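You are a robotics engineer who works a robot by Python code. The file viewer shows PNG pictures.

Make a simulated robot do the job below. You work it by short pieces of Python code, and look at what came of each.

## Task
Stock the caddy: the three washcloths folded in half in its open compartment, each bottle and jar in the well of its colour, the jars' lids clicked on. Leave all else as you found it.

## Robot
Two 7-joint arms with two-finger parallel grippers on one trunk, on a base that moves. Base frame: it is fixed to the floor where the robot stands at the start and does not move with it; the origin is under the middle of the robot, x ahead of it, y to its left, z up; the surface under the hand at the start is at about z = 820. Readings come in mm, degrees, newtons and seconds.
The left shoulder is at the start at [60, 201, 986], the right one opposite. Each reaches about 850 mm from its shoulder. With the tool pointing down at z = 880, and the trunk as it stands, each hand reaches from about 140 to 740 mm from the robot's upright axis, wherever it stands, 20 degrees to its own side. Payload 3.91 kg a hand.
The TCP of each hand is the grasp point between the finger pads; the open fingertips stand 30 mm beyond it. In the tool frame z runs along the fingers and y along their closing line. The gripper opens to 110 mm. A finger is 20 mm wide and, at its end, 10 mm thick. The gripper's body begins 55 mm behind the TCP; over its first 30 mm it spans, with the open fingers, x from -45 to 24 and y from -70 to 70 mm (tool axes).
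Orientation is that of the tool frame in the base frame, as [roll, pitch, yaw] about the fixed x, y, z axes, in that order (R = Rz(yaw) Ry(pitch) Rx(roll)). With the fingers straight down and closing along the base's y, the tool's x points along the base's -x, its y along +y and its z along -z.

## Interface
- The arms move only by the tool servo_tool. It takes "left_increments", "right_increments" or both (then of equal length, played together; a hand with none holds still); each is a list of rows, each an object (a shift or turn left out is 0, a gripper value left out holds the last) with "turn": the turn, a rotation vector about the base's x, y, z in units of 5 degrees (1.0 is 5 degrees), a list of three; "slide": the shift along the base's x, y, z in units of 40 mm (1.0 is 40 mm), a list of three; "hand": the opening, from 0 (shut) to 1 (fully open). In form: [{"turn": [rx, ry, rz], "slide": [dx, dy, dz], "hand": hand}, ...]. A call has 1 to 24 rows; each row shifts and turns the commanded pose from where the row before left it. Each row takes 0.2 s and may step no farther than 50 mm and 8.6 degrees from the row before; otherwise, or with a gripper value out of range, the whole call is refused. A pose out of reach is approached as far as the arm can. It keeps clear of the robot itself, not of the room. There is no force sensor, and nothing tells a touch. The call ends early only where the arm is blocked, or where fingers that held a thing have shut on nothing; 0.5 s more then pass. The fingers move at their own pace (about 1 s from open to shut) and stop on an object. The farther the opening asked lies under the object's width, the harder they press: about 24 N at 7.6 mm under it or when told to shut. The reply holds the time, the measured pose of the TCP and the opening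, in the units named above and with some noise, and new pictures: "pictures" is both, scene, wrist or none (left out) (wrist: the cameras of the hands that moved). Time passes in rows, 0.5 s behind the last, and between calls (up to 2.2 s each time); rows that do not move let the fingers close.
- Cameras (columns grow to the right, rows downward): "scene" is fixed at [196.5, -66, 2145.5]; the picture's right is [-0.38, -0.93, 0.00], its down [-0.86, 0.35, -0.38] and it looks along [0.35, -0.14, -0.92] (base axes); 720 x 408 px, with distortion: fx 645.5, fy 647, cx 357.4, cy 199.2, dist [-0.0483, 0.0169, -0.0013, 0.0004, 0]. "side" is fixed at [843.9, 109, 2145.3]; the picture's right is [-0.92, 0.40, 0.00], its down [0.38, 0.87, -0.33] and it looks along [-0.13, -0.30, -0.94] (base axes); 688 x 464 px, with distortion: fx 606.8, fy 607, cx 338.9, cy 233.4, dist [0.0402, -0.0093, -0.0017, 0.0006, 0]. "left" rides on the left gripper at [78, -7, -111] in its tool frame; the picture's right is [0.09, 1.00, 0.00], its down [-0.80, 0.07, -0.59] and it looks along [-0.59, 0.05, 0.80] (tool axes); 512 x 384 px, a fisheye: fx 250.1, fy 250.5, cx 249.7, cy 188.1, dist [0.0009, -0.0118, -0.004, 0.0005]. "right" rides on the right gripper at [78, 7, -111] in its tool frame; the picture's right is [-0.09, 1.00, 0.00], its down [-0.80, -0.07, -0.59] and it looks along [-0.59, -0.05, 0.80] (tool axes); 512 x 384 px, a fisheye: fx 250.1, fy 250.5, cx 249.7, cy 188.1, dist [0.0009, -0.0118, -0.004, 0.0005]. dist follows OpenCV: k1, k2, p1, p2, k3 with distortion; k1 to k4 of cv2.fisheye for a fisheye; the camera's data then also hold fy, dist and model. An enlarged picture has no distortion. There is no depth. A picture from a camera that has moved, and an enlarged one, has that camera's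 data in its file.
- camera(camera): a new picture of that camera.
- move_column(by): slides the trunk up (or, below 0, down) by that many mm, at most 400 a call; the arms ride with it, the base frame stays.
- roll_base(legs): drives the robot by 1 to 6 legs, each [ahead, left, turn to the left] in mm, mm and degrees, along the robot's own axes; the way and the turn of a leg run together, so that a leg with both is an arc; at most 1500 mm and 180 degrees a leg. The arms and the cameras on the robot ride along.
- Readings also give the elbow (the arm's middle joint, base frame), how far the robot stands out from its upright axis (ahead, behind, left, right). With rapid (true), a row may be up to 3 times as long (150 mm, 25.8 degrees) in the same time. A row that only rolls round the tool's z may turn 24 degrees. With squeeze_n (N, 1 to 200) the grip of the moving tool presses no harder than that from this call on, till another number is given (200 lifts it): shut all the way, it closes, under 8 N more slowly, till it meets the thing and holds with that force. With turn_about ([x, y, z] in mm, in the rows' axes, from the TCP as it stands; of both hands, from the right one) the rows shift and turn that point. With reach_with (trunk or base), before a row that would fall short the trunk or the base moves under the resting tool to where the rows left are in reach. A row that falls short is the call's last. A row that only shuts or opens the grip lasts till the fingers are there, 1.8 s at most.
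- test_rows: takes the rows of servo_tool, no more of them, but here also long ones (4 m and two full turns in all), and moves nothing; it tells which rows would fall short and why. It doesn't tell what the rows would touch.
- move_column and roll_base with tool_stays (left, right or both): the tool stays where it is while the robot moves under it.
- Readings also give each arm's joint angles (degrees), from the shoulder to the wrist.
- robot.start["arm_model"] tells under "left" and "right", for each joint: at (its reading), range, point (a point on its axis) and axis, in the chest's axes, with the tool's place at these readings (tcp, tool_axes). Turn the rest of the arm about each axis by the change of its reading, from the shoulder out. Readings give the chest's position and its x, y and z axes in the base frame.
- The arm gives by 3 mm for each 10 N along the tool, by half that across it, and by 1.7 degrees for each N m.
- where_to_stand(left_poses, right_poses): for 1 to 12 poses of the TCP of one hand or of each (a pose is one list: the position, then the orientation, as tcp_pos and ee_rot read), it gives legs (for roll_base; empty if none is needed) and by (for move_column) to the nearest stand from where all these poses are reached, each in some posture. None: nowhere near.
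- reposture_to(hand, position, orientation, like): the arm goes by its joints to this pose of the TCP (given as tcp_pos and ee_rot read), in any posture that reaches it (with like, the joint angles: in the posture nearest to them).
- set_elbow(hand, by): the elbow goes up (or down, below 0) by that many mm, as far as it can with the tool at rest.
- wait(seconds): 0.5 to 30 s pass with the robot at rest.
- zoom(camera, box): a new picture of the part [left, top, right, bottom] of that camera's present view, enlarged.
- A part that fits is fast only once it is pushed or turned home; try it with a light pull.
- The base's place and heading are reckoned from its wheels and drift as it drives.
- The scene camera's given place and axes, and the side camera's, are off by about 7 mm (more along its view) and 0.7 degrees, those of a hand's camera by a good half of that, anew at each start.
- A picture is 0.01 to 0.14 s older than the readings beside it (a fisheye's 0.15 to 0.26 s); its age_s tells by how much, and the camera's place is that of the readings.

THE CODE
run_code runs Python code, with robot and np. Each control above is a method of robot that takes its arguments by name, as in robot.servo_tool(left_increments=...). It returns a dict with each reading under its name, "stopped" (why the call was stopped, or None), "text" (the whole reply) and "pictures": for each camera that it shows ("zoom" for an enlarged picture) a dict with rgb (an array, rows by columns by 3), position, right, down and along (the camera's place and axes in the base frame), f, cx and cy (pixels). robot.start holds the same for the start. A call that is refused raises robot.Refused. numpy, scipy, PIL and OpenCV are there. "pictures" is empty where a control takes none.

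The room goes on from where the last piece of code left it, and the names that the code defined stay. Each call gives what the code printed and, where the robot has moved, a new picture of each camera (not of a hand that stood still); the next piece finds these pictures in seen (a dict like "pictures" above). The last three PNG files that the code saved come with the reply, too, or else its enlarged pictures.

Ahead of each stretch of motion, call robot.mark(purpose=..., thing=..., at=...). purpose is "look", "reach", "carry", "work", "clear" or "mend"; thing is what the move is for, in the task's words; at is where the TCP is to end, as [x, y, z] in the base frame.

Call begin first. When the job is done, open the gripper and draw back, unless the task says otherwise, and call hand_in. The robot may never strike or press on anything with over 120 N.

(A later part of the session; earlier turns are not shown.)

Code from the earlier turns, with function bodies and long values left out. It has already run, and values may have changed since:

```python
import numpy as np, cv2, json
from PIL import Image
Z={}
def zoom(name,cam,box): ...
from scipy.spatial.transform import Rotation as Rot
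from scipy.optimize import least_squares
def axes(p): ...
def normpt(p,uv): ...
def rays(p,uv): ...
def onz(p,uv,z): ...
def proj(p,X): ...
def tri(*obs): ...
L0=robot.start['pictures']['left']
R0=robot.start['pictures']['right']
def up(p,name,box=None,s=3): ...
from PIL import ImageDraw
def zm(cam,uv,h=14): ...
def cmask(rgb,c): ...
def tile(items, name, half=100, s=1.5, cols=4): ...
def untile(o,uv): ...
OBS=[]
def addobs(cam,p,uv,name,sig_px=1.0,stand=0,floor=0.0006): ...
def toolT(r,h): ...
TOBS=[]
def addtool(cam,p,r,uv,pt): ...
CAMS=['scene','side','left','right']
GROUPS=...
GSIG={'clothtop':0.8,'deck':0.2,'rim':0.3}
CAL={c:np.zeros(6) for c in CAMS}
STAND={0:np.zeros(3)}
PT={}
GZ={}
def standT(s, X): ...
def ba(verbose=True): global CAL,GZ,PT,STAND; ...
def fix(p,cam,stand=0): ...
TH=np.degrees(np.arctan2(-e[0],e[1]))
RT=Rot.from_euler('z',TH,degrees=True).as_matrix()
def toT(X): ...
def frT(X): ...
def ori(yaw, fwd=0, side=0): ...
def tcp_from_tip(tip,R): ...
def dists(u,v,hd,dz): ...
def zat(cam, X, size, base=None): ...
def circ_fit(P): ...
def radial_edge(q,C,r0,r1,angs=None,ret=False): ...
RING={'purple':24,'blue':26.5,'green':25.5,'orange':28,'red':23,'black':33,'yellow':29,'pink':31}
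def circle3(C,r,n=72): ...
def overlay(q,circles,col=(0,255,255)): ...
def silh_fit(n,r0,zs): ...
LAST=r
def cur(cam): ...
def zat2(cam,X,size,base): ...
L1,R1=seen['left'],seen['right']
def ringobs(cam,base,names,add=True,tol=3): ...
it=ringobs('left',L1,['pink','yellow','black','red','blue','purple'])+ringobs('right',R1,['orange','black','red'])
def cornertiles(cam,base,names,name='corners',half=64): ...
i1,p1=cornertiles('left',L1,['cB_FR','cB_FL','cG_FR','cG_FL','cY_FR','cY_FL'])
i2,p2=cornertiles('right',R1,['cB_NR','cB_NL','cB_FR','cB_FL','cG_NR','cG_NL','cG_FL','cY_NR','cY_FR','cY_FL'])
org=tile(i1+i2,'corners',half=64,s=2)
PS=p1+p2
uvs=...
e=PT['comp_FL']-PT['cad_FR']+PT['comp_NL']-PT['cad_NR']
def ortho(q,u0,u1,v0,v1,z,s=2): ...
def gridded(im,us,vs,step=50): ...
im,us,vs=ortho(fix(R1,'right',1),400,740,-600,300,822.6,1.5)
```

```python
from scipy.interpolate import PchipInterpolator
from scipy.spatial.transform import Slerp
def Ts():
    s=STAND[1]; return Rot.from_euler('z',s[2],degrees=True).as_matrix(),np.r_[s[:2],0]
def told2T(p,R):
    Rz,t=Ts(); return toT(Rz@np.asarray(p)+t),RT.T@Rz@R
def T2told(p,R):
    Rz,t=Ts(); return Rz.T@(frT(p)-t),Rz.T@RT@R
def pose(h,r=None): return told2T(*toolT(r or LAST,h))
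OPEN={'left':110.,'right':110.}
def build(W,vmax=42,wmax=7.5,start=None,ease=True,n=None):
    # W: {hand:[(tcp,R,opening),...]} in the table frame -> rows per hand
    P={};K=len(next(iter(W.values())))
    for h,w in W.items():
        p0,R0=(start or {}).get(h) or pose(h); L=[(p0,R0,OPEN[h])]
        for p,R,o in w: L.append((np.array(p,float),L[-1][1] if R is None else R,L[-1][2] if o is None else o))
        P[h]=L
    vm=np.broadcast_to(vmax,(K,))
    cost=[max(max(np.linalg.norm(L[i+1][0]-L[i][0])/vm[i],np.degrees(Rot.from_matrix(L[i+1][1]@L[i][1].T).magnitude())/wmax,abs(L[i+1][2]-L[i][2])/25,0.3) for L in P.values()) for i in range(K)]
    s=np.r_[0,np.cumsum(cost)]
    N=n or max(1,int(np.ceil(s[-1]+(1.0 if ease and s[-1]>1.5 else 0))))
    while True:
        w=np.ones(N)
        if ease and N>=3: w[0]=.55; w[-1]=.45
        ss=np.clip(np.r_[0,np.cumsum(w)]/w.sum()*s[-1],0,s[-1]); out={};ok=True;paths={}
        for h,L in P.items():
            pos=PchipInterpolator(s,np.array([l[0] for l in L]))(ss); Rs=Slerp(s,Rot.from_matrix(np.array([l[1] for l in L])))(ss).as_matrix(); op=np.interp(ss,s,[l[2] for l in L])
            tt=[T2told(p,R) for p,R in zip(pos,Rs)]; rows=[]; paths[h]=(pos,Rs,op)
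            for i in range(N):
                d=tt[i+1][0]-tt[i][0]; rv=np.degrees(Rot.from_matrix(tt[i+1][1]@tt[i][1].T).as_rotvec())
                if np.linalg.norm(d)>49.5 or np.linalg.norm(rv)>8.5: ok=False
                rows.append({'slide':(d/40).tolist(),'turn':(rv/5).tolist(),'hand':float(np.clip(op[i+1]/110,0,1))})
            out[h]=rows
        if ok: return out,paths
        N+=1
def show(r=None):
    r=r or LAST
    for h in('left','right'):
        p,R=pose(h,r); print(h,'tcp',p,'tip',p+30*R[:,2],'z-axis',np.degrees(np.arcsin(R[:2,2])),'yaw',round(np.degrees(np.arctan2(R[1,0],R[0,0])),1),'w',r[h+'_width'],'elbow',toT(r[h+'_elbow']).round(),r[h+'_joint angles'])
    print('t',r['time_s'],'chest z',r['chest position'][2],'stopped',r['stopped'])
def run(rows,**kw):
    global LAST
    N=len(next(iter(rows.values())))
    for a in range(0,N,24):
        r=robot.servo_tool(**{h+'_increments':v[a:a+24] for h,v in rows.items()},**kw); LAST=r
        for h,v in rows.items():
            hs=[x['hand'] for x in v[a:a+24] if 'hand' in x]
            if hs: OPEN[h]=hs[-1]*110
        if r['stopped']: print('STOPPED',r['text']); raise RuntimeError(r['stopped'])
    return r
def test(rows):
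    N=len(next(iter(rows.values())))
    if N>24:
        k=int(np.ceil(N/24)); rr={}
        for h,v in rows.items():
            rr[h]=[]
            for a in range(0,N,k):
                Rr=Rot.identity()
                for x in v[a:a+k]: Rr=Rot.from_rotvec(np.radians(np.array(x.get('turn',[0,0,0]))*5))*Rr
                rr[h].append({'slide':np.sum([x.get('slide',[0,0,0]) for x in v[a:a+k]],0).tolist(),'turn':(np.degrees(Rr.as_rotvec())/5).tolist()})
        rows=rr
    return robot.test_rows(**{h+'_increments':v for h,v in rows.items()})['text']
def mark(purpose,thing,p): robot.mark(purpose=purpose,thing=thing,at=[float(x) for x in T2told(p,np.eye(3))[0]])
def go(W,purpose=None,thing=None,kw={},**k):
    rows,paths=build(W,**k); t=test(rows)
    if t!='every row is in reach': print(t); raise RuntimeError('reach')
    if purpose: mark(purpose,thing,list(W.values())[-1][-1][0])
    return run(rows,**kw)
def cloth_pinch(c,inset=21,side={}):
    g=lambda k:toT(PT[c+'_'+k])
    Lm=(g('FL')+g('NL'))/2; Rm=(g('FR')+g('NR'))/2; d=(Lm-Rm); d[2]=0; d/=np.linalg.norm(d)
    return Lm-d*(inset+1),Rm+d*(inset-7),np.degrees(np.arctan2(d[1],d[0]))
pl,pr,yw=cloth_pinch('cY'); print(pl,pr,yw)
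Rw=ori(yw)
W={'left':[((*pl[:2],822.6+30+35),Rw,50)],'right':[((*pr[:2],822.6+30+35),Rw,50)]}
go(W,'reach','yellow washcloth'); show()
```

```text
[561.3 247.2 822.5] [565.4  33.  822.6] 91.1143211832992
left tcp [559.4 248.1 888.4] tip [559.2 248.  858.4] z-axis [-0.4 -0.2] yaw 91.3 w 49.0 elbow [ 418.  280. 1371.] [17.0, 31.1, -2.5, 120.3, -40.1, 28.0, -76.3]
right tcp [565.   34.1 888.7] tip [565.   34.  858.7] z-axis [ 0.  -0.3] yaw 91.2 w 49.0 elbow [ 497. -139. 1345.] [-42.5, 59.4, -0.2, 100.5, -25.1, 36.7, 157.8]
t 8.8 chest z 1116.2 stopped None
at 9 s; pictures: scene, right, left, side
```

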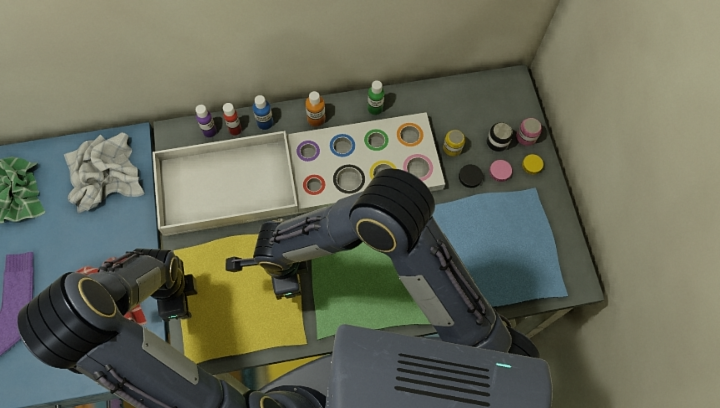

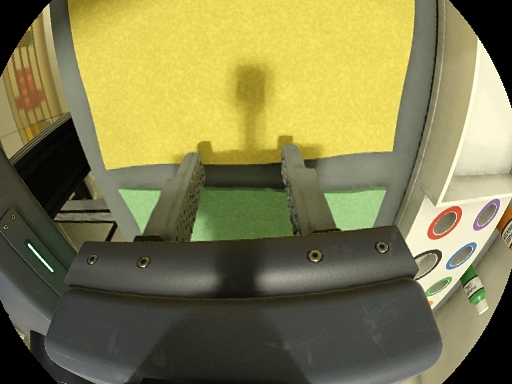

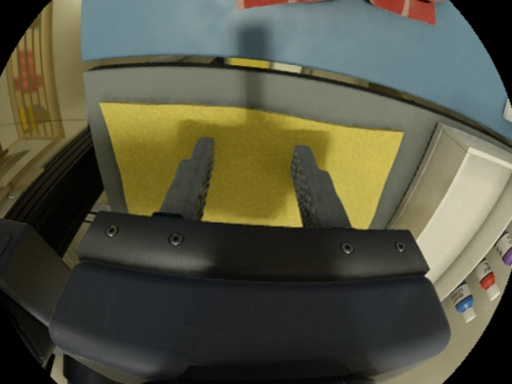

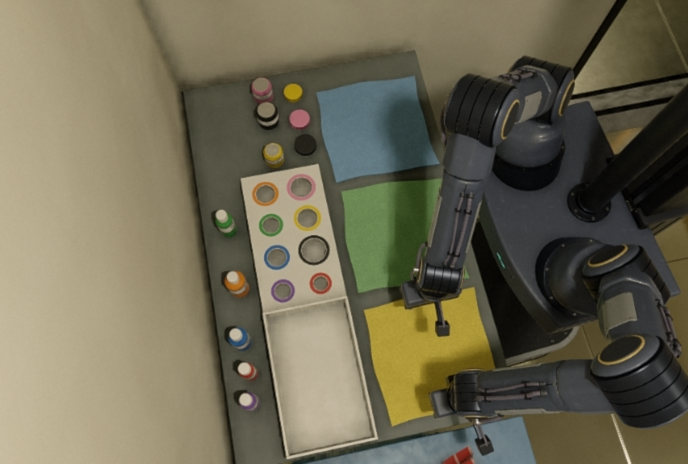

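```python
L2,R2=seen['left'],seen['right']
i1,p1=cornertiles('left',L2,['cY_NL','cY_FL','comp_NL']); i2,p2=cornertiles('right',R2,['cY_NR','cY_FR','cG_NL','cG_FL','comp_NR'])
org=tile(i1+i2,'corners',half=64,s=2); PS=p1+p2
it=ringobs('right',R2,['red','purple','blue'])
for (cam,p,n) in PS: print(cam,n,toT(p['position']))
```

```text
right red [-1.04 -4.55] 0.13 0.04 90
right purple [-0.79 -4.27] 0.08 0.06 90
right blue [0.71 0.89] -1.49 0.6 90
left cY_NL [552.4 327.2 999.2]
left cY_FL [552.4 327.2 999.2]
left comp_NL [552.4 327.2 999.2]
right cY_NR [ 570.1  112.9 1000. ]
right cY_FR [ 570.1  112.9 1000. ]
right cG_NL [ 570.1  112.9 1000. ]
right cG_FL [ 570.1  112.9 1000. ]
right comp_NR [ 570.1  112.9 1000. ]
at 9 s; pictures: corners.png
```

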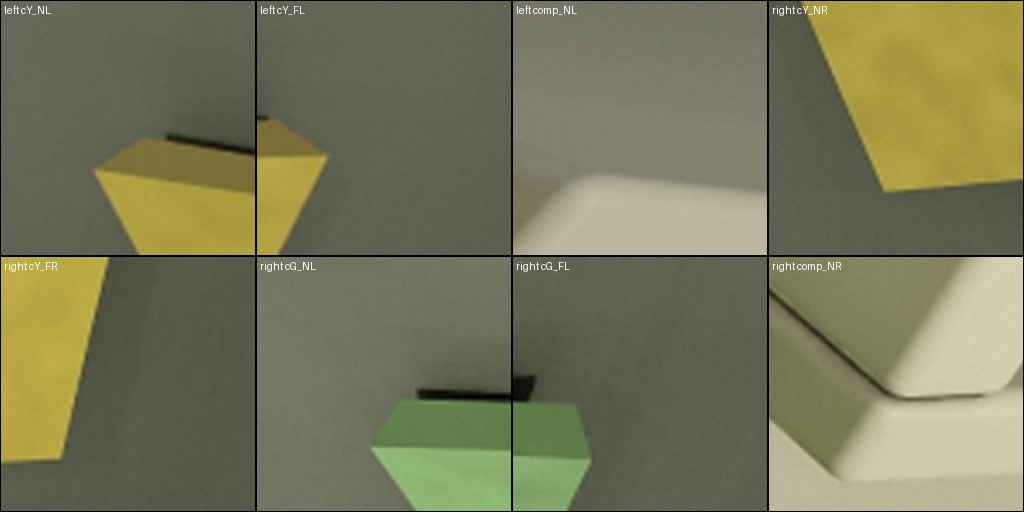

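```python
uvs=[(92,170),(329,156),None,(884,192),(61,459),(370,447),(591,460),None]
for (cam,p,n),o,uv in zip(PS,org,uvs):
    if uv: addobs(cam,p,untile(o,uv),n,1.0,stand=1,floor=0.001)
SD=ba()
print(cloth_pinch('cY')); show()
for n in ['cY_NL','cY_FL','cY_NR','cY_FR','red','bPurple','jarP']: print(n,toT(PT[n]))
```

```text
cost 41.25210729752157 fing [-0.15  1.68 -0.01]
scene [  2.82   1.96 -11.1   -0.16   0.87   0.12] [2.79 3.49 1.48 0.14 0.11 0.07]
side [-2.17 -6.02 -4.96 -0.19  0.21  0.03] [2.95 2.29 1.47 0.09 0.12 0.07]
left [-2.3   0.69 -0.57 -0.12 -0.24 -0.03] [0.27 0.36 0.92 0.1  0.06 0.05]
right [ 4.95 -3.5   1.27  0.03 -0.05 -0.07] [0.21 0.37 0.84 0.09 0.04 0.05]
{'clothtop': (np.float64(826.8), np.float64(0.8)), 'deck': (np.float64(853.0), np.float64(0.8)), 'rim': (np.float64(869.2), np.float64(1.6))} {0: array([0., 0., 0.]), 1: array([-0.31,  0.19, -0.02])}
[('left', 'cY_NL', np.float64(0.7), np.float64(1.7)), ('left', 'cY_FL', np.float64(0.4), np.float64(1.6)), ('right', 'cG_FL', np.float64(0.4), np.float64(1.3)), ('right', 'cG_NL', np.float64(0.7), np.float64(1.3)), ('right', 'cY_NR', np.float64(0.7), np.float64(1.3)), ('left', 'cY_NL', np.float64(0.3), np.float64(1.1)), ('scene', 'cY_FL', np.float64(0.4), np.float64(1.1)), ('side', 'cY_FL', np.float64(0.4), np.float64(1.1))]
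(array([559.5, 247. , 825.9]), array([563.4,  32.1, 826.9]), np.float64(91.04521951592552))
left tcp [559.8 248.1 888.4] tip [559.6 248.  858.4] z-axis [-0.4 -0.2] yaw 91.3 w 49.0 elbow [ 418.  280. 1371.] [17.0, 31.1, -2.5, 120.3, -40.1, 28.0, -76.3]
right tcp [565.1  34.2 888.7] tip [565.1  34.  858.7] z-axis [ 0.  -0.3] yaw 91.2 w 49.0 elbow [ 497. -139. 1345.] [-42.5, 59.4, -0.2, 100.5, -25.1, 36.7, 157.8]
t 8.8 chest z 1116.2 stopped None
cY_NL [432.4 268.1 826.3]
cY_FL [685.9 270.  825.6]
cY_NR [437.2  17.  826.6]
cY_FR [690.2  19.3 827.2]
red [772.5 -53.2 853.1]
bPurple [962.5 163.8 927.5]
jarP [ 818.8 -561.9  875.5]
at 9 s; pictures: none, as the robot has not moved
```

```python
FZ2={}
for cam,pts in (('left',[(208,150),(298,157)]),('right',[(198,165),(288,156)])):
    for i,uv in enumerate(pts): FZ2[cam,i]=zm(cam,uv,22)
forg=tile([(str(k),FZ2[k],None) for k in FZ2],'fing',half=256,s=1,cols=2)
print(LAST['left_width'],LAST['right_width'])
```

```text
49.0 49.0
at 9 s; pictures: fing.png
```

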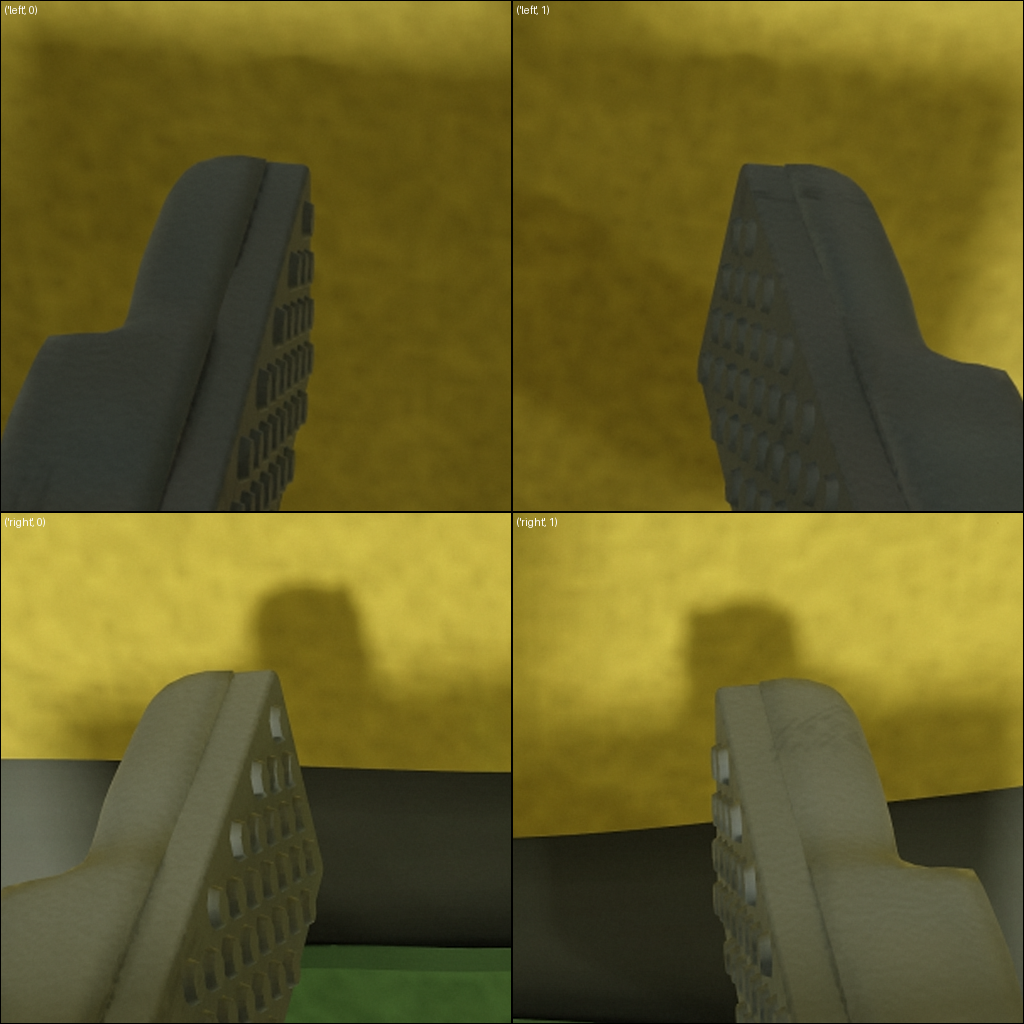

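```python
for (cam,i),uvs in {('left',0):[(309,164),None],('left',1):[(230,163),(186,370)],('right',0):[(276,158),(323,362)],('right',1):[(205,175),None]}.items():
    sg=-1 if i==0 else 1
    addtool(cam,FZ2[cam,i],LAST,uvs[0],(10,sg*24.5,30))
    if uvs[1]: addtool(cam,FZ2[cam,i],LAST,uvs[1],(-10,sg*24.5,30))
import inspect
def ba(verbose=True,useT=True):
    global CAL,PT,GZ,STAND,FING,VIEW
    names=sorted({o['name'] for o in OBS})
    for n in names:
        if n not in PT:
            o=[o for o in OBS if o['name']==n][0]; d=o['A']@o['d']; PT[n]=o['pos']+d*(850-o['pos'][2])/d[2]
    sts=sorted({o['stand'] for o in OBS}-{0}); gs=list(GROUPS)
    # one small pose error for each place of a hand
    vk=[];vi=[]
    for o in OBS:
        if o['cam'] not in('left','right'): vi.append(0); continue
        for j,(c,p) in enumerate(vk):
            if c==o['cam'] and np.linalg.norm(p-o['pos'])<2: vi.append(j+1); break
        else: vk.append((o['cam'],o['pos'])); vi.append(len(vk))
    vi=np.array(vi); NV=len(vk)
    x0=np.r_[np.concatenate([CAL[c] for c in CAMS]),[GZ.get(g,850) for g in gs],0,0,0,0,np.concatenate([STAND[s] for s in sts]),np.zeros(6*NV),np.concatenate([PT[n] for n in names])]
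    ni={n:i for i,n in enumerate(names)}
    def unpack(x):
        cal={c:x[6*i:6*i+6] for i,c in enumerate(CAMS)}; k=24
        gz=dict(zip(gs,x[k:k+len(gs)])); k+=len(gs); f=x[k:k+4]; k+=4
        st={0:np.zeros(3)}
        for s in sts: st[s]=x[k:k+3]; k+=3
        V=np.r_[np.zeros((1,6)),x[k:k+6*NV].reshape(-1,6)]; k+=6*NV
        return cal,gz,f,st,V,x[k:].reshape(-1,3)
    ci=np.array([CAMS.index(o['cam']) for o in OBS]); pos=np.array([o['pos'] for o in OBS]); A=np.array([o['A'] for o in OBS]); D=np.array([o['d'] for o in OBS]); sg=np.array([o['s'] for o in OBS]); pi=np.array([ni[o['name']] for o in OBS])
    allst=[0]+sts; si=np.array([allst.index(o['stand']) if o['cam'] in('left','right') else 0 for o in OBS])
    tci=np.array([CAMS.index(o['cam']) for o in TOBS]); tpt=np.array([o['pt'] for o in TOBS]); tA=np.array([o['A'] for o in TOBS]); tpos=np.array([o['pos'] for o in TOBS]); tD=np.array([o['d'] for o in TOBS])
    def res(x,detail=False):
        cal,gz,f,st,V,P=unpack(x); C=x[:24].reshape(4,6)
        Rc=Rot.from_rotvec(np.radians(C[:,3:])).as_matrix(); tc=C[:,:3]
        Rs=Rot.from_rotvec([[0,0,np.radians(st[s][2])] for s in allst]).as_matrix(); ts=np.array([np.r_[st[s][:2],0] for s in allst])
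        X=np.einsum('nji,nj->ni',Rs[si],P[pi]-ts[si])-pos-V[vi,:3]; X=X-np.cross(np.radians(V[vi,3:]),X)
        c=np.einsum('nji,nj->ni',A,X)-tc[ci]; c=np.einsum('nji,nj->ni',Rc[ci],c); dist=np.linalg.norm(c,axis=1); e=c/dist[:,None]-D
        if detail: return np.linalg.norm(e,axis=1)*dist,np.linalg.norm(e,axis=1)/sg
        r=[(e/sg[:,None]).ravel()]
        pt=tpt+np.c_[np.sign(tpt[:,0])*f[0],np.sign(tpt[:,1])*(f[1]+f[3]*(abs(tpt[:,1])>54)),np.full(len(tpt),f[2])]
        c=np.einsum('nji,nj->ni',Rc[tci],np.einsum('nji,nj->ni',tA,pt-tpos)-tc[tci]); r.append(((c/np.linalg.norm(c,axis=1)[:,None]-tD)/(0.0015 if useT else 1)).ravel())
        r.append(f/np.array([0.5,1.0,0.5,1.5]))
        r.append((V[1:]/np.array([.5,.5,.5,.08,.08,.08])).ravel())
        for c in CAMS:
            s=(np.array([5,5,9,.5,.5,.5]) if c in('scene','side') else np.array([2.5,2.5,4,.3,.3,.3])); r.append(cal[c]/s)
        for s in sts: r.append(st[s]/np.array([15,15,1.5]))
        for g in gs: r.append(np.array([(P[ni[n]][2]-gz[g])/GSIG[g] for n in GROUPS[g] if n in ni]))
        r.append((P[:,2]-850)/300)
        return np.concatenate(r)
    sol=least_squares(res,x0,loss='soft_l1',f_scale=2,x_scale='jac',max_nfev=40)
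    cal,GZ,FING,STAND,V,P=unpack(sol.x); CAL=cal; PT.update({n:P[ni[n]] for n in names}); VIEW=list(zip(vk,V[1:]))
    sd=np.sqrt(np.diag(np.linalg.pinv(sol.jac.T@sol.jac)))
    if verbose:
        with np.printoptions(precision=2):
            print('cost',round(sol.cost,1),'fing',FING)
            for i,c in enumerate(CAMS): print(c,cal[c],sd[6*i:6*i+6])
            print({g:(float(round(GZ[g],1)),float(round(sd[24+i],1))) for i,g in enumerate(gs)},STAND[1])
            for (c,p),v in VIEW: print(' ',c,toT(p).round(),v)
        mm,z=res(sol.x,True)
        print([(OBS[i]['cam'],OBS[i]['name'],float(round(mm[i],1)),float(round(z[i],1))) for i in np.argsort(-z)[:6]])
ba(useT=False); ba()
print(cloth_pinch('cY')); show()
```

```text
cost 18.0 fing [-0.  0. -0.  0.]
scene [  0.41   0.58 -11.3   -0.21   0.96   0.06] [3.03 3.55 2.92 0.15 0.13 0.11]
side [-1.66 -3.22 -4.36 -0.08  0.19 -0.04] [3.1  2.64 2.9  0.1  0.13 0.12]
left [-2.27  1.32 -0.44 -0.03 -0.2   0.01] [0.88 1.66 2.04 0.17 0.11 0.11]
right [ 4.7  -3.89  0.9   0.01 -0.06 -0.05] [1.01 1.66 2.04 0.16 0.09 0.1 ]
{'clothtop': (826.7, 2.5), 'deck': (852.7, 2.5), 'rim': (869.1, 2.8)} [-0.59 -0.75  0.04]
  left [ 393.   71. 1120.] [-0.2   0.02  0.04 -0.01  0.02  0.  ]
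  right [ 306. -351. 1131.] [ 0.21  0.01  0.1  -0.   -0.03 -0.02]
  left [ 617.  -68. 1250.] [-0.02 -0.08  0.06 -0.01 -0.01  0.01]
  right [ 474. -474. 1261.] [-0.02  0.08  0.1   0.   -0.01  0.02]
  right [ 570.  113. 1000.] [ 0.1   0.25 -0.3   0.04 -0.    0.01]
  left [552. 327. 999.] [-0.06 -0.25 -0.06 -0.02  0.   -0.02]
[('side', 'comp_FL', 0.8, 0.9), ('scene', 'comp_FL', 0.7, 0.9), ('side', 'bGreen', 0.7, 0.9), ('side', 'bRed', 0.7, 0.8), ('scene', 'bGreen', 0.6, 0.8), ('side', 'bBlue', 0.6, 0.7)]
cost 47.6 fing [-0.11  1.24 -0.03  0.39]
scene [  0.77   1.03 -10.07  -0.21   0.93   0.05] [2.89 3.5  2.12 0.14 0.12 0.09]
side [-1.58 -3.43 -3.39 -0.11  0.19 -0.05] [3.07 2.48 2.11 0.09 0.12 0.09]
left [-2.34  0.84 -0.29 -0.08 -0.18 -0.03] [0.31 0.49 1.3  0.15 0.09 0.08]
right [ 5.38 -3.98  1.57 -0.02 -0.08 -0.05] [0.29 0.53 1.26 0.14 0.08 0.08]
{'clothtop': (826.5, 1.1), 'deck': (852.5, 1.2), 'rim': (868.8, 1.8)} [-0.82 -0.39  0.04]
  left [ 393.   71. 1120.] [-0.12  0.08 -0.02  0.01  0.02 -0.01]
  right [ 306. -351. 1131.] [ 0.14 -0.05  0.11 -0.01 -0.03 -0.  ]
  left [ 617.  -68. 1250.] [ 0.07 -0.05 -0.06  0.01 -0.02 -0.01]
  right [ 474. -474. 1261.] [-0.07  0.02  0.12 -0.   -0.    0.04]
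  right [ 570.  113. 1000.] [ 0.    0.54 -0.14  0.05  0.    0.01]
  left [552. 327. 999.] [ 0.01 -0.49 -0.06 -0.04 -0.01 -0.02]
[('side', 'comp_FL', 0.8, 0.9), ('scene', 'comp_FL', 0.7, 0.9), ('side', 'bGreen', 0.7, 0.8), ('side', 'bRed', 0.7, 0.8), ('right', 'cG_FL', 0.2, 0.7), ('scene', 'bGreen', 0.6, 0.7)]
(array([559.2, 246.7, 826.3]), array([563.3,  32.6, 826.3]), np.float64(91.10124111113579))
left tcp [559.2 248.  888.4] tip [559.  247.9 858.4] z-axis [-0.4 -0.2] yaw 91.3 w 49.0 elbow [ 418.  280. 1371.] [17.0, 31.1, -2.5, 120.3, -40.1, 28.0, -76.3]
right tcp [564.6  34.1 888.7] tip [564.7  33.9 858.7] z-axis [ 0.  -0.3] yaw 91.2 w 49.0 elbow [ 497. -139. 1345.] [-42.5, 59.4, -0.2, 100.5, -25.1, 36.7, 157.8]
t 8.8 chest z 1116.2 stopped None
at 9 s; pictures: none, as the robot has not moved
```

```python
for o in TOBS:
    c=CAL[o['cam']]; pos=o['pos']+o['A']@c[:3]; d=o['A']@Rot.from_rotvec(np.radians(c[3:])).as_matrix()@o['d']
    with np.printoptions(precision=2): print(o['cam'],o['pt'],pos+d*(30-pos[2])/d[2],o['pos'])
```

```text
left [ 10. -55.  30.] [  9.8  -56.47  30.  ] [  78.01   -6.47 -111.08]
left [-10. -55.  30.] [ -9.92 -56.46  30.  ] [  78.01   -6.47 -111.08]
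left [10. 55. 30.] [ 9.46 56.81 30.  ] [  78.01   -6.47 -111.08]
left [-10.  55.  30.] [-10.2   56.75  30.  ] [  78.01   -6.47 -111.08]
right [ 10. -55.  30.] [ 10.24 -56.23  30.  ] [  79.      7.06 -111.51]
right [-10. -55.  30.] [ -9.47 -56.28  30.  ] [  79.      7.06 -111.51]
right [10. 55. 30.] [10.36 57.05 30.  ] [  79.      7.06 -111.51]
right [-10.  55.  30.] [-8.97 56.83 30.  ] [  79.      7.06 -111.51]
left [ 10.  -24.5  30. ] [ 10.32 -25.8   30.  ] [  78.79   -6.68 -111.03]
left [10.  24.5 30. ] [10.12 25.55 30.  ] [  78.79   -6.68 -111.03]
left [-10.   24.5  30. ] [-9.97 25.63 30.  ] [  78.79   -6.68 -111.03]
right [ 10.  -24.5  30. ] [  9.08 -26.3   30.  ] [  77.99    6.29 -111.71]
right [-10.  -24.5  30. ] [-10.97 -26.37  30.  ] [  77.99    6.29 -111.71]
right [10.  24.5 30. ] [ 9.3  25.23 30.  ] [  77.99    6.29 -111.71]
at 9 s; pictures: none, as the robot has not moved
```

```python
with np.printoptions(precision=4):
    for i in range(4):
        r=robot.camera(camera='right'); p=r['pictures']['right']; print(p['position'],p['along'],[k for k in r if k!='pictures'])
    print(R2['position'],R2['along']); print(LAST['right_tcp_pos'],LAST['right_ee_rot'])
    for p,r,h in((R0,robot.start,'right'),(L0,robot.start,'left'),(R2,LAST,'right'),(L2,LAST,'left')):
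        t,Rm=toolT(r,h); print(h,Rm.T@(p['position']-t),(Rm.T@axes(p)).T.ravel())
```

```text
[ 581.1   -7.8 1000. ] [-0.164  -0.5754 -0.8013] ['stopped', 'text', 'taken']
[ 581.1   -7.8 1000. ] [-0.164  -0.5754 -0.8013] ['stopped', 'text', 'taken']
[ 581.1   -7.8 1000. ] [-0.164  -0.5754 -0.8013] ['stopped', 'text', 'taken']
[ 581.1   -7.8 1000. ] [-0.164  -0.5754 -0.8013] ['stopped', 'text', 'taken']
[ 581.1   -7.8 1000. ] [-0.164  -0.5754 -0.8013]
[560.2, -83.8, 888.7] [-180.0, 0.3, 79.2]
right [  79.0019    7.0574 -111.5128] [-0.0884  0.9961 -0.0001 -0.8011 -0.0712 -0.5943 -0.592  -0.0525  0.8042]
left [  78.0057   -6.4703 -111.0755] [ 0.0874  0.9962  0.0004 -0.8011  0.0706 -0.5943 -0.592   0.0517  0.8042]
right [  77.9863    6.2888 -111.7099] [-0.0881  0.9961  0.0012 -0.8013 -0.0702 -0.5941 -0.5917 -0.0533  0.8044]
left [  78.7933   -6.6791 -111.0318] [ 0.0874  0.9962  0.0005 -0.8007  0.0705 -0.5949 -0.5927  0.0516  0.8038]
at 9 s; pictures: none, as the robot has not moved
```

```python
def orth(M): U,S_,Vt=np.linalg.svd(M); return U@Vt
CT={'right':(np.array([78.4,6.7,-111.3]),orth(np.array([[-0.0879,0.9961,0.],[-0.8011,-0.0707,-0.5944],[-0.5921,-0.0523,0.8042]]).T)),
    'left':(np.array([78.4,-6.7,-111.3]),orth(np.array([[0.0879,0.9961,0.],[-0.8011,0.0707,-0.5944],[-0.5921,0.0523,0.8042]]).T))}
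for o in TOBS: o['pos'],o['A']=CT[o['cam']]
ba()
pl,pr,yw=cloth_pinch('cY'); print(pl,pr,yw)
```

```text
cost 23.6 fing [-0.14  1.11 -0.04  0.33]
scene [ 0.14  0.89 -9.56 -0.21  0.96  0.04] [2.87 3.5  2.11 0.14 0.12 0.09]
side [-1.53 -2.73 -2.8  -0.08  0.19 -0.06] [3.07 2.45 2.09 0.09 0.12 0.09]
left [-2.27  0.82  0.44 -0.04 -0.19 -0.04] [0.3  0.48 1.28 0.15 0.09 0.07]
right [ 5.25 -3.98  1.76  0.01 -0.06 -0.04] [0.27 0.49 1.25 0.14 0.08 0.07]
{'clothtop': (826.1, 1.1), 'deck': (852.1, 1.2), 'rim': (868.4, 1.8)} [-0.73 -0.44  0.04]
  left [ 393.   71. 1120.] [-0.19  0.06  0.07  0.01  0.02 -0.02]
  right [ 306. -351. 1131.] [ 0.2  -0.04  0.06 -0.02 -0.03 -0.01]
  left [ 617.  -68. 1250.] [-0.01 -0.06  0.04  0.01 -0.01 -0.01]
  right [ 474. -474. 1261.] [-0.03  0.01  0.04 -0.02 -0.    0.03]
  right [ 570.  113. 1000.] [ 0.01  0.48 -0.29  0.06  0.01  0.01]
  left [552. 327. 999.] [ 0.02 -0.41  0.02 -0.03 -0.01 -0.02]
[('side', 'comp_FL', 0.8, 0.9), ('scene', 'comp_FL', 0.7, 0.9), ('side', 'bGreen', 0.7, 0.9), ('side', 'bRed', 0.7, 0.8), ('scene', 'bGreen', 0.6, 0.7), ('right', 'cG_FL', 0.2, 0.7)]
[559.3 246.5 825.8] [563.4  32.6 826. ] 91.09909649403261
at 9 s; pictures: none, as the robot has not moved
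```

```python
Rw=ori(yw); ZP=823+30
rows,_=build({'left':[((*pl[:2],ZP),Rw,50)],'right':[((*pr[:2],ZP),Rw,50)]},vmax=16)
for h in rows: rows[h]+= [{'hand':50/110},{'hand':0.0}]
mark('reach','yellow washcloth',(*pr[:2],ZP)); run(rows); show()
```

```text
left tcp [557.6 246.1 854.3] tip [557.5 246.  824.3] z-axis [-0.2 -0.1] yaw 90.6 w 6.2 elbow [ 449.  279. 1351.] [15.5, 37.3, -6.4, 120.0, -44.3, 21.6, -72.6]
right tcp [563.3  32.6 853.9] tip [563.2  32.6 823.9] z-axis [-0.3  0.1] yaw 91.0 w 4.2 elbow [ 494. -112. 1328.] [-45.3, 64.4, -5.8, 100.1, -18.3, 30.6, 152.5]
t 15.1 chest z 1116.7 stopped None
at 15 s; pictures: scene, right, left, side
```

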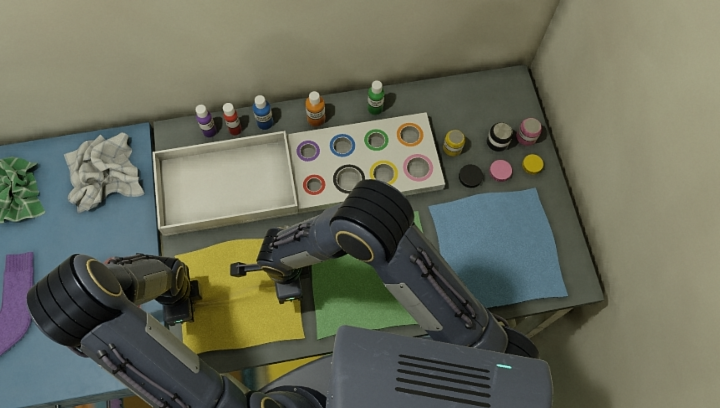

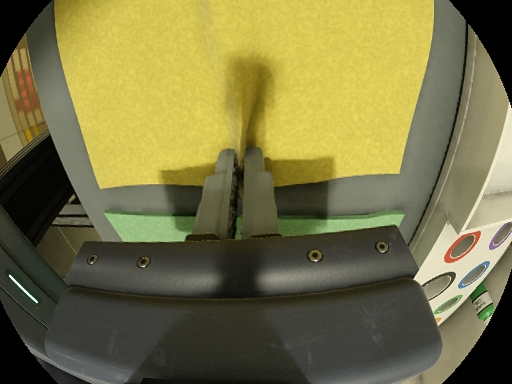

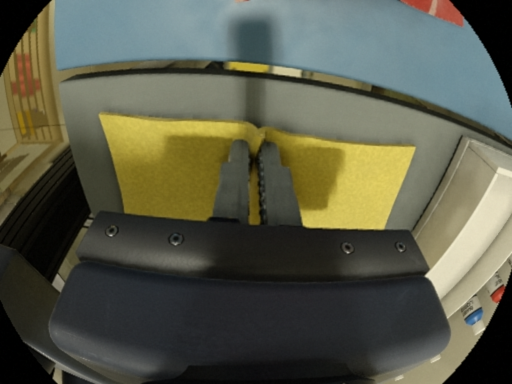

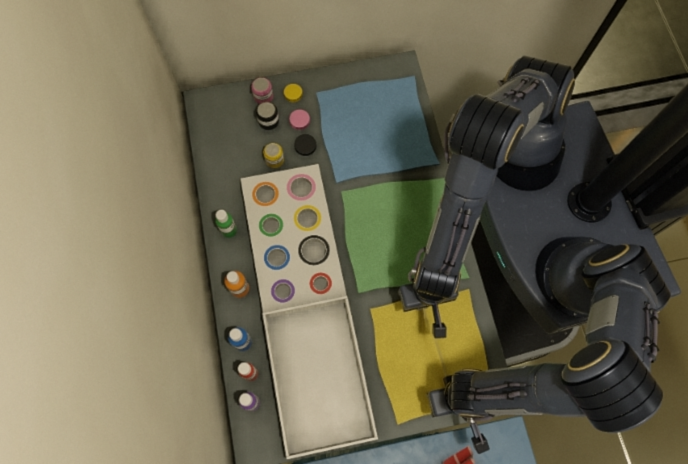

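```python
a=robot.zoom(camera='left',box=[205,100,305,200])['pictures']['zoom']; b=robot.zoom(camera='right',box=[190,110,290,210])['pictures']['zoom']
_=tile([('L',a,None),('R',b,None)],'pinch',half=256,s=1,cols=2)
print(toT(onz(fix(seen['left'],'left',1),[(99,113),(416,147)],826)),toT(onz(fix(seen['right'],'right',1),[(101,189),(400,173)],826)))
```

```text
[[453.2 271.2 826. ]
 [673.4 269.5 826. ]] [[450.9  19.3 826. ]
 [676.6  19.4 826. ]]
at 15 s; pictures: pinch.png
```

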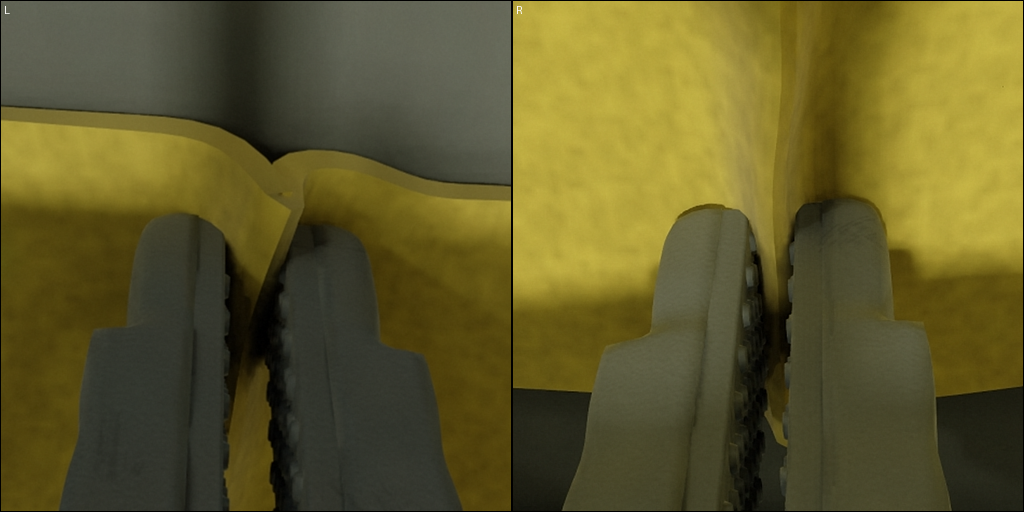

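```python
print({k:toT(PT[k]) for k in('comp_FL','comp_FR','comp_NL','comp_NR')})
def both(path,span,op=None):
    # path: (u, v centre, tip z, forward lean[, opening]) -> waypoints of both hands
    W={'left':[],'right':[]}
    for w in path:
        u,v,z,f=w[:4]; o=w[4] if len(w)>4 else op; R=ori(90,f)
        W['left'].append((tcp_from_tip((u,v+span/2,z),R),R,o)); W['right'].append((tcp_from_tip((u,v-span/2,z),R),R,o))
    return W
SPAN=np.linalg.norm(pose('left')[0]-pose('right')[0]); print(SPAN)
W=both([(561,139,905,0),(600,139,975,2),(700,138,1000,10),(815,136,998,18),(880,135,962,20)],SPAN,0)
go(W,'carry','yellow washcloth',vmax=[28,30,34,34,24]); show()
```

```text
{'comp_FL': array([906.7, 287.4, 868.4]), 'comp_FR': array([906.3,  -9.4, 868.4]), 'comp_NL': array([722.9, 287.7, 868.4]), 'comp_NR': array([722.5,  -8.9, 868.4])}
213.5728681270166
left tcp [871.5 242.8 989. ] tip [881.9 242.7 960.8] z-axis [20.2 -0.1] yaw 90.0 w 4.2 elbow [ 510.  255. 1302.] [10.0, 50.6, 8.7, 63.2, -30.4, 47.4, -86.5]
right tcp [869.5  28.4 989.3] tip [879.8  28.3 961.1] z-axis [20.  -0.1] yaw 90.1 w 4.2 elbow [ 554. -145. 1279.] [-31.2, 70.3, -9.1, 47.4, -23.5, 56.3, 131.4]
t 18.8 chest z 1115.7 stopped None
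at 19 s; pictures: scene, right, left, side
```

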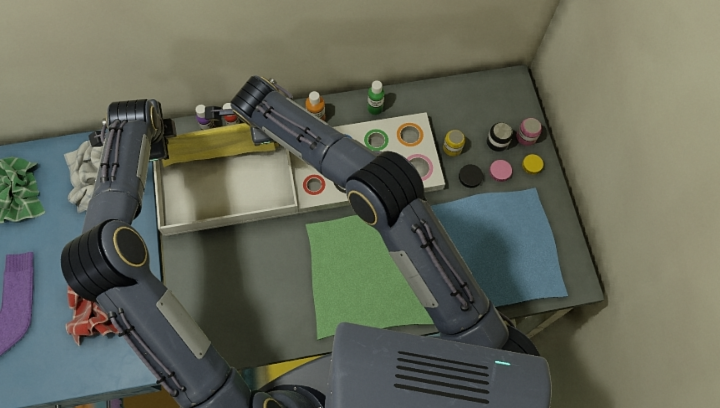

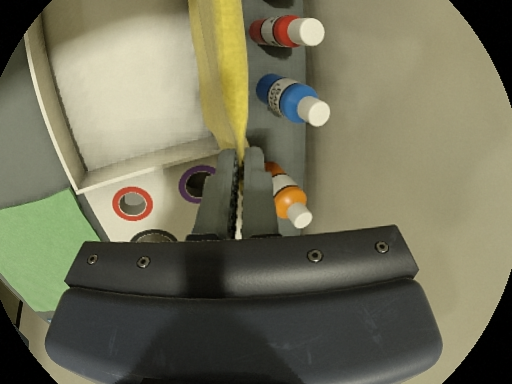

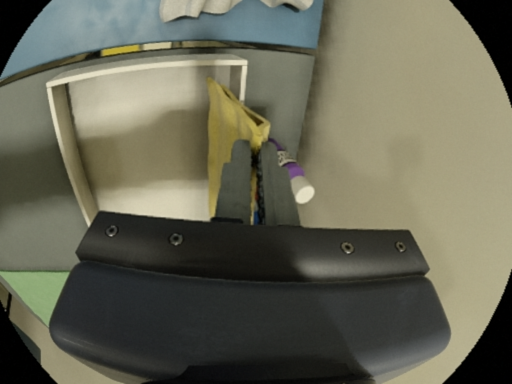

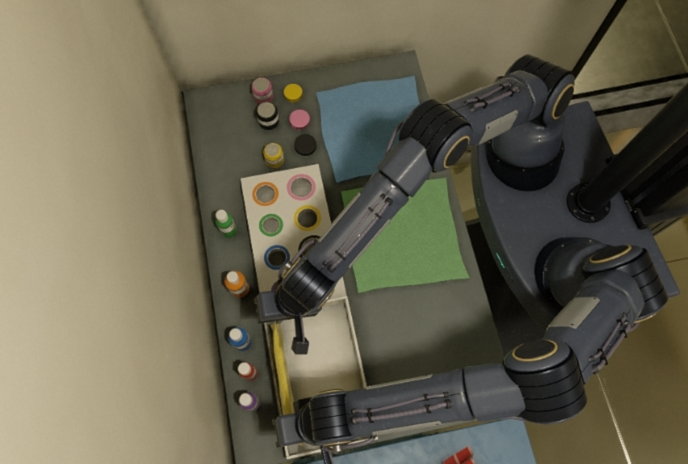

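```python
a=robot.zoom(camera='left',box=[170,50,310,190])['pictures']['zoom']; b=robot.zoom(camera='right',box=[140,0,320,180])['pictures']['zoom']
_=tile([('L',a,None),('R',b,None)],'pinch',half=256,s=1.3,cols=2)
c=robot.zoom(camera='scene',box=[145,110,305,200])['pictures']['zoom']; Image.fromarray(c['rgb']).save('sc.png')
d=robot.zoom(camera='side',box=[230,300,350,440])['pictures']['zoom']; Image.fromarray(d['rgb']).save('sd.png')
```

```text
at 20 s; pictures: pinch.png, sc.png, sd.png
```

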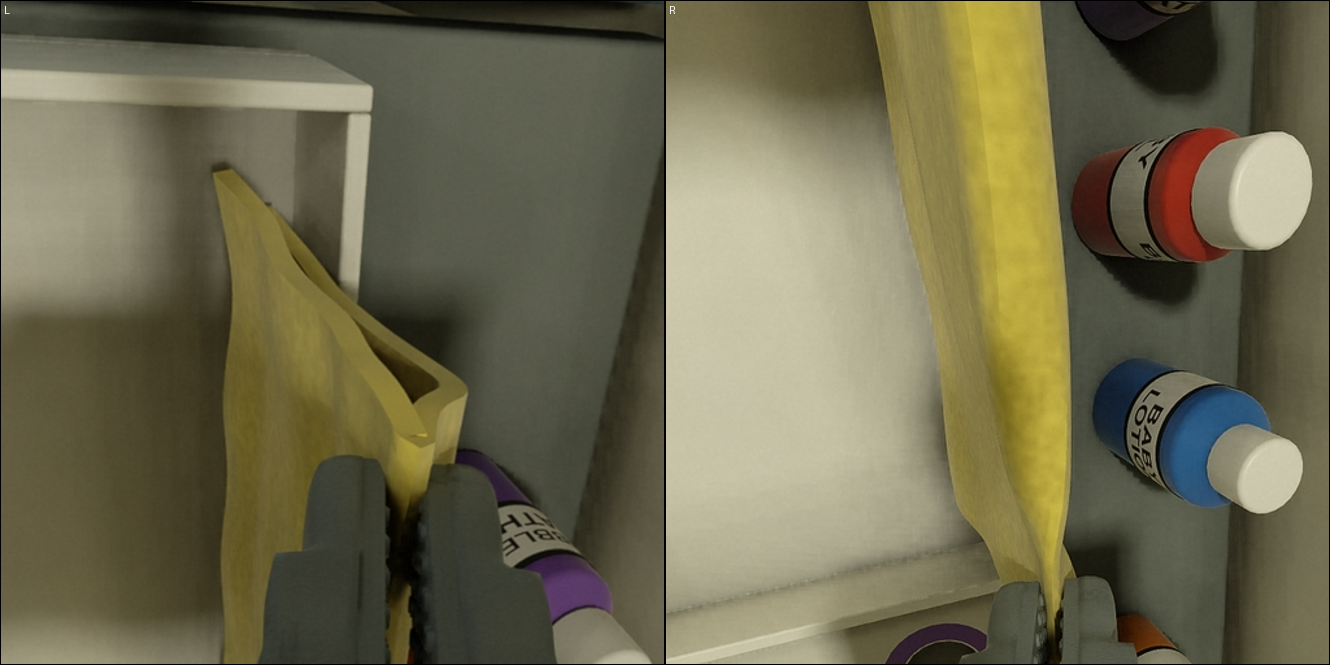

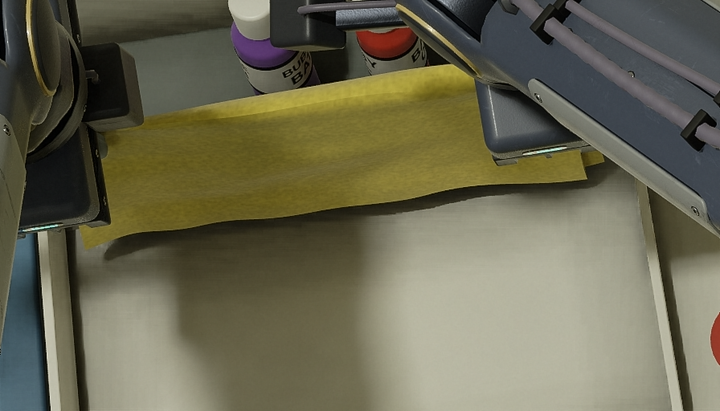

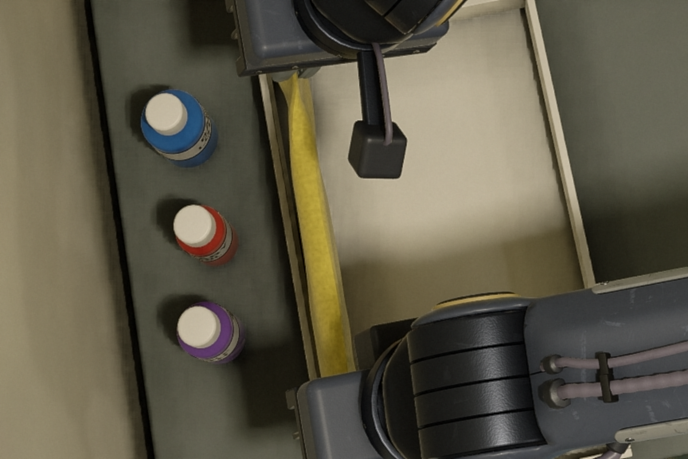

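```python
qa=fix(a,'left',1); qb=fix(b,'right',1); qc=fix(c,'scene'); qd=fix(d,'side')
X,e=tri((qa,(215/1.3,173/1.3)),(qc,(87,248))); print('near layer left corner',toT(X),e)
X,e=tri((qb,((955-665)/1.3,498/1.3)),(qc,(540,181))); print('near layer edge',toT(X),e)
print('left corner far layer at z 840',toT(onz(qa,(270/1.3,205/1.3),840)))
# floor: inner corner far left
X,e=tri((fix(Z['s_comp'],'scene'),(150,143)),(qa,(296/1.3,100/1.3))); print(toT(X),e)
for z in (824,826,828,830): print(z,toT(onz(fix(Z['s_comp'],'scene'),[(150,143),(350,113),(538,84)],z))[:,0],toT(onz(qa,(295/1.3,180/1.3),z)))
print(toT(onz(qa,(346/1.3,200/1.3),868.4)))
```

```text
near layer left corner [877.3 268.7 854.3] [1.2, 1.2]
near layer edge [866.8  37.6 881.5] [5.9, 5.9]
left corner far layer at z 840 [892.5 259.5 840. ]
[901.9 279.8 830.1] [1.1, 1.1]
824 [906.2 905.  904.5] [903.2 261.6 824. ]
826 [905.1 903.9 903.5] [902.6 262.  826. ]
828 [904.  902.9 902.4] [902.  262.5 828. ]
830 [903.  901.8 901.4] [901.4 262.9 830. ]
[901.5 267.6 868.4]
at 20 s; pictures: none, as the robot has not moved
```

```python
W=both([(882,136,943,20),(866,136,923,20),(800,136,859,19),(777,136,841,18)],SPAN,0)
go(W,'work','yellow washcloth',vmax=18); show()
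```

```text
left tcp [767.6 242.2 869.8] tip [777.1 242.2 841.4] z-axis [18.5  0. ] yaw 90.0 w 4.2 elbow [ 502.  266. 1305.] [12.2, 49.2, -0.5, 90.5, -37.0, 21.6, -77.5]
right tcp [767.4  29.3 869.9] tip [776.9  29.5 841.5] z-axis [18.5  0.3] yaw 90.0 w 4.2 elbow [ 528. -111. 1287.] [-38.9, 71.3, -15.6, 75.4, -24.7, 31.9, 146.2]
t 22.7 chest z 1115.8 stopped None
at 23 s; pictures: scene, right, left, side
```

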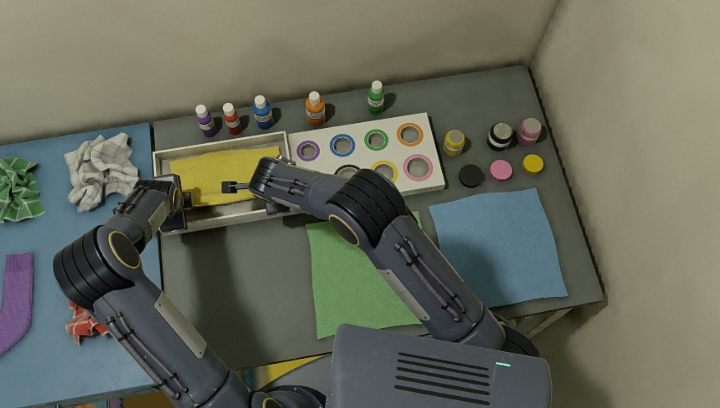

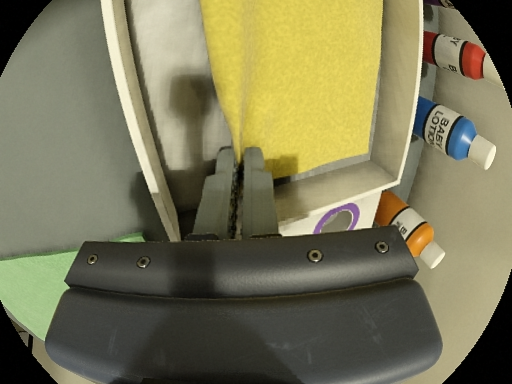

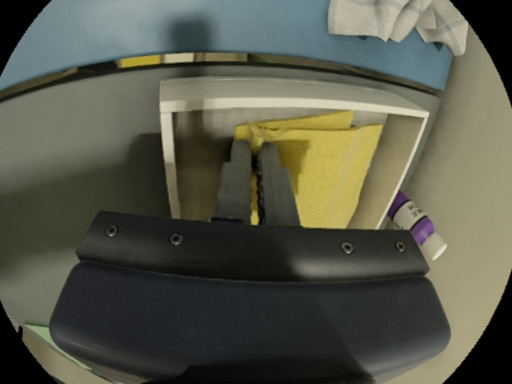

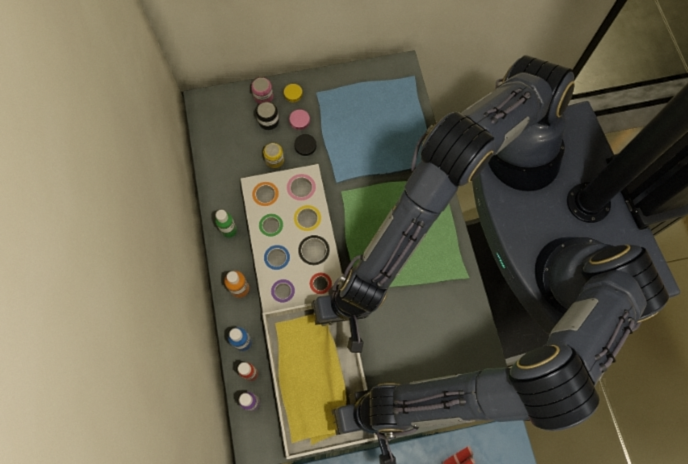

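```python
def look_cloth():
    global qa,qb,qd
    a=robot.zoom(camera='left',box=[220,80,400,230])['pictures']['zoom']; b=robot.zoom(camera='right',box=[190,20,400,210])['pictures']['zoom']
    _=tile([('L',a,None),('R',b,None)],'pinch',half=256,s=1.4,cols=2); qa=fix(a,'left',1); qb=fix(b,'right',1)
    plan_view()
def plan_view(z=836):
    global qd
    d=robot.zoom(camera='side',box=[255,295,385,460])['pictures']['zoom']; qd=fix(d,'side')
    im,us,vs=ortho(qd,710,920,-20,300,z,2.5)
    c=robot.zoom(camera='scene',box=[148,125,305,238])['pictures']['zoom']; im2,us,vs=ortho(fix(c,'scene'),710,920,-20,300,z,2.5)
    A=gridded(im,us,vs,25);B=gridded(im2,us,vs,25); M=Image.new('RGB',(A.width*2,A.height)); M.paste(A,(0,0)); M.paste(B,(A.width,0)); M.save('plan.png')
look_cloth()
```

```text
at 23 s; pictures: pinch.png, plan.png
```

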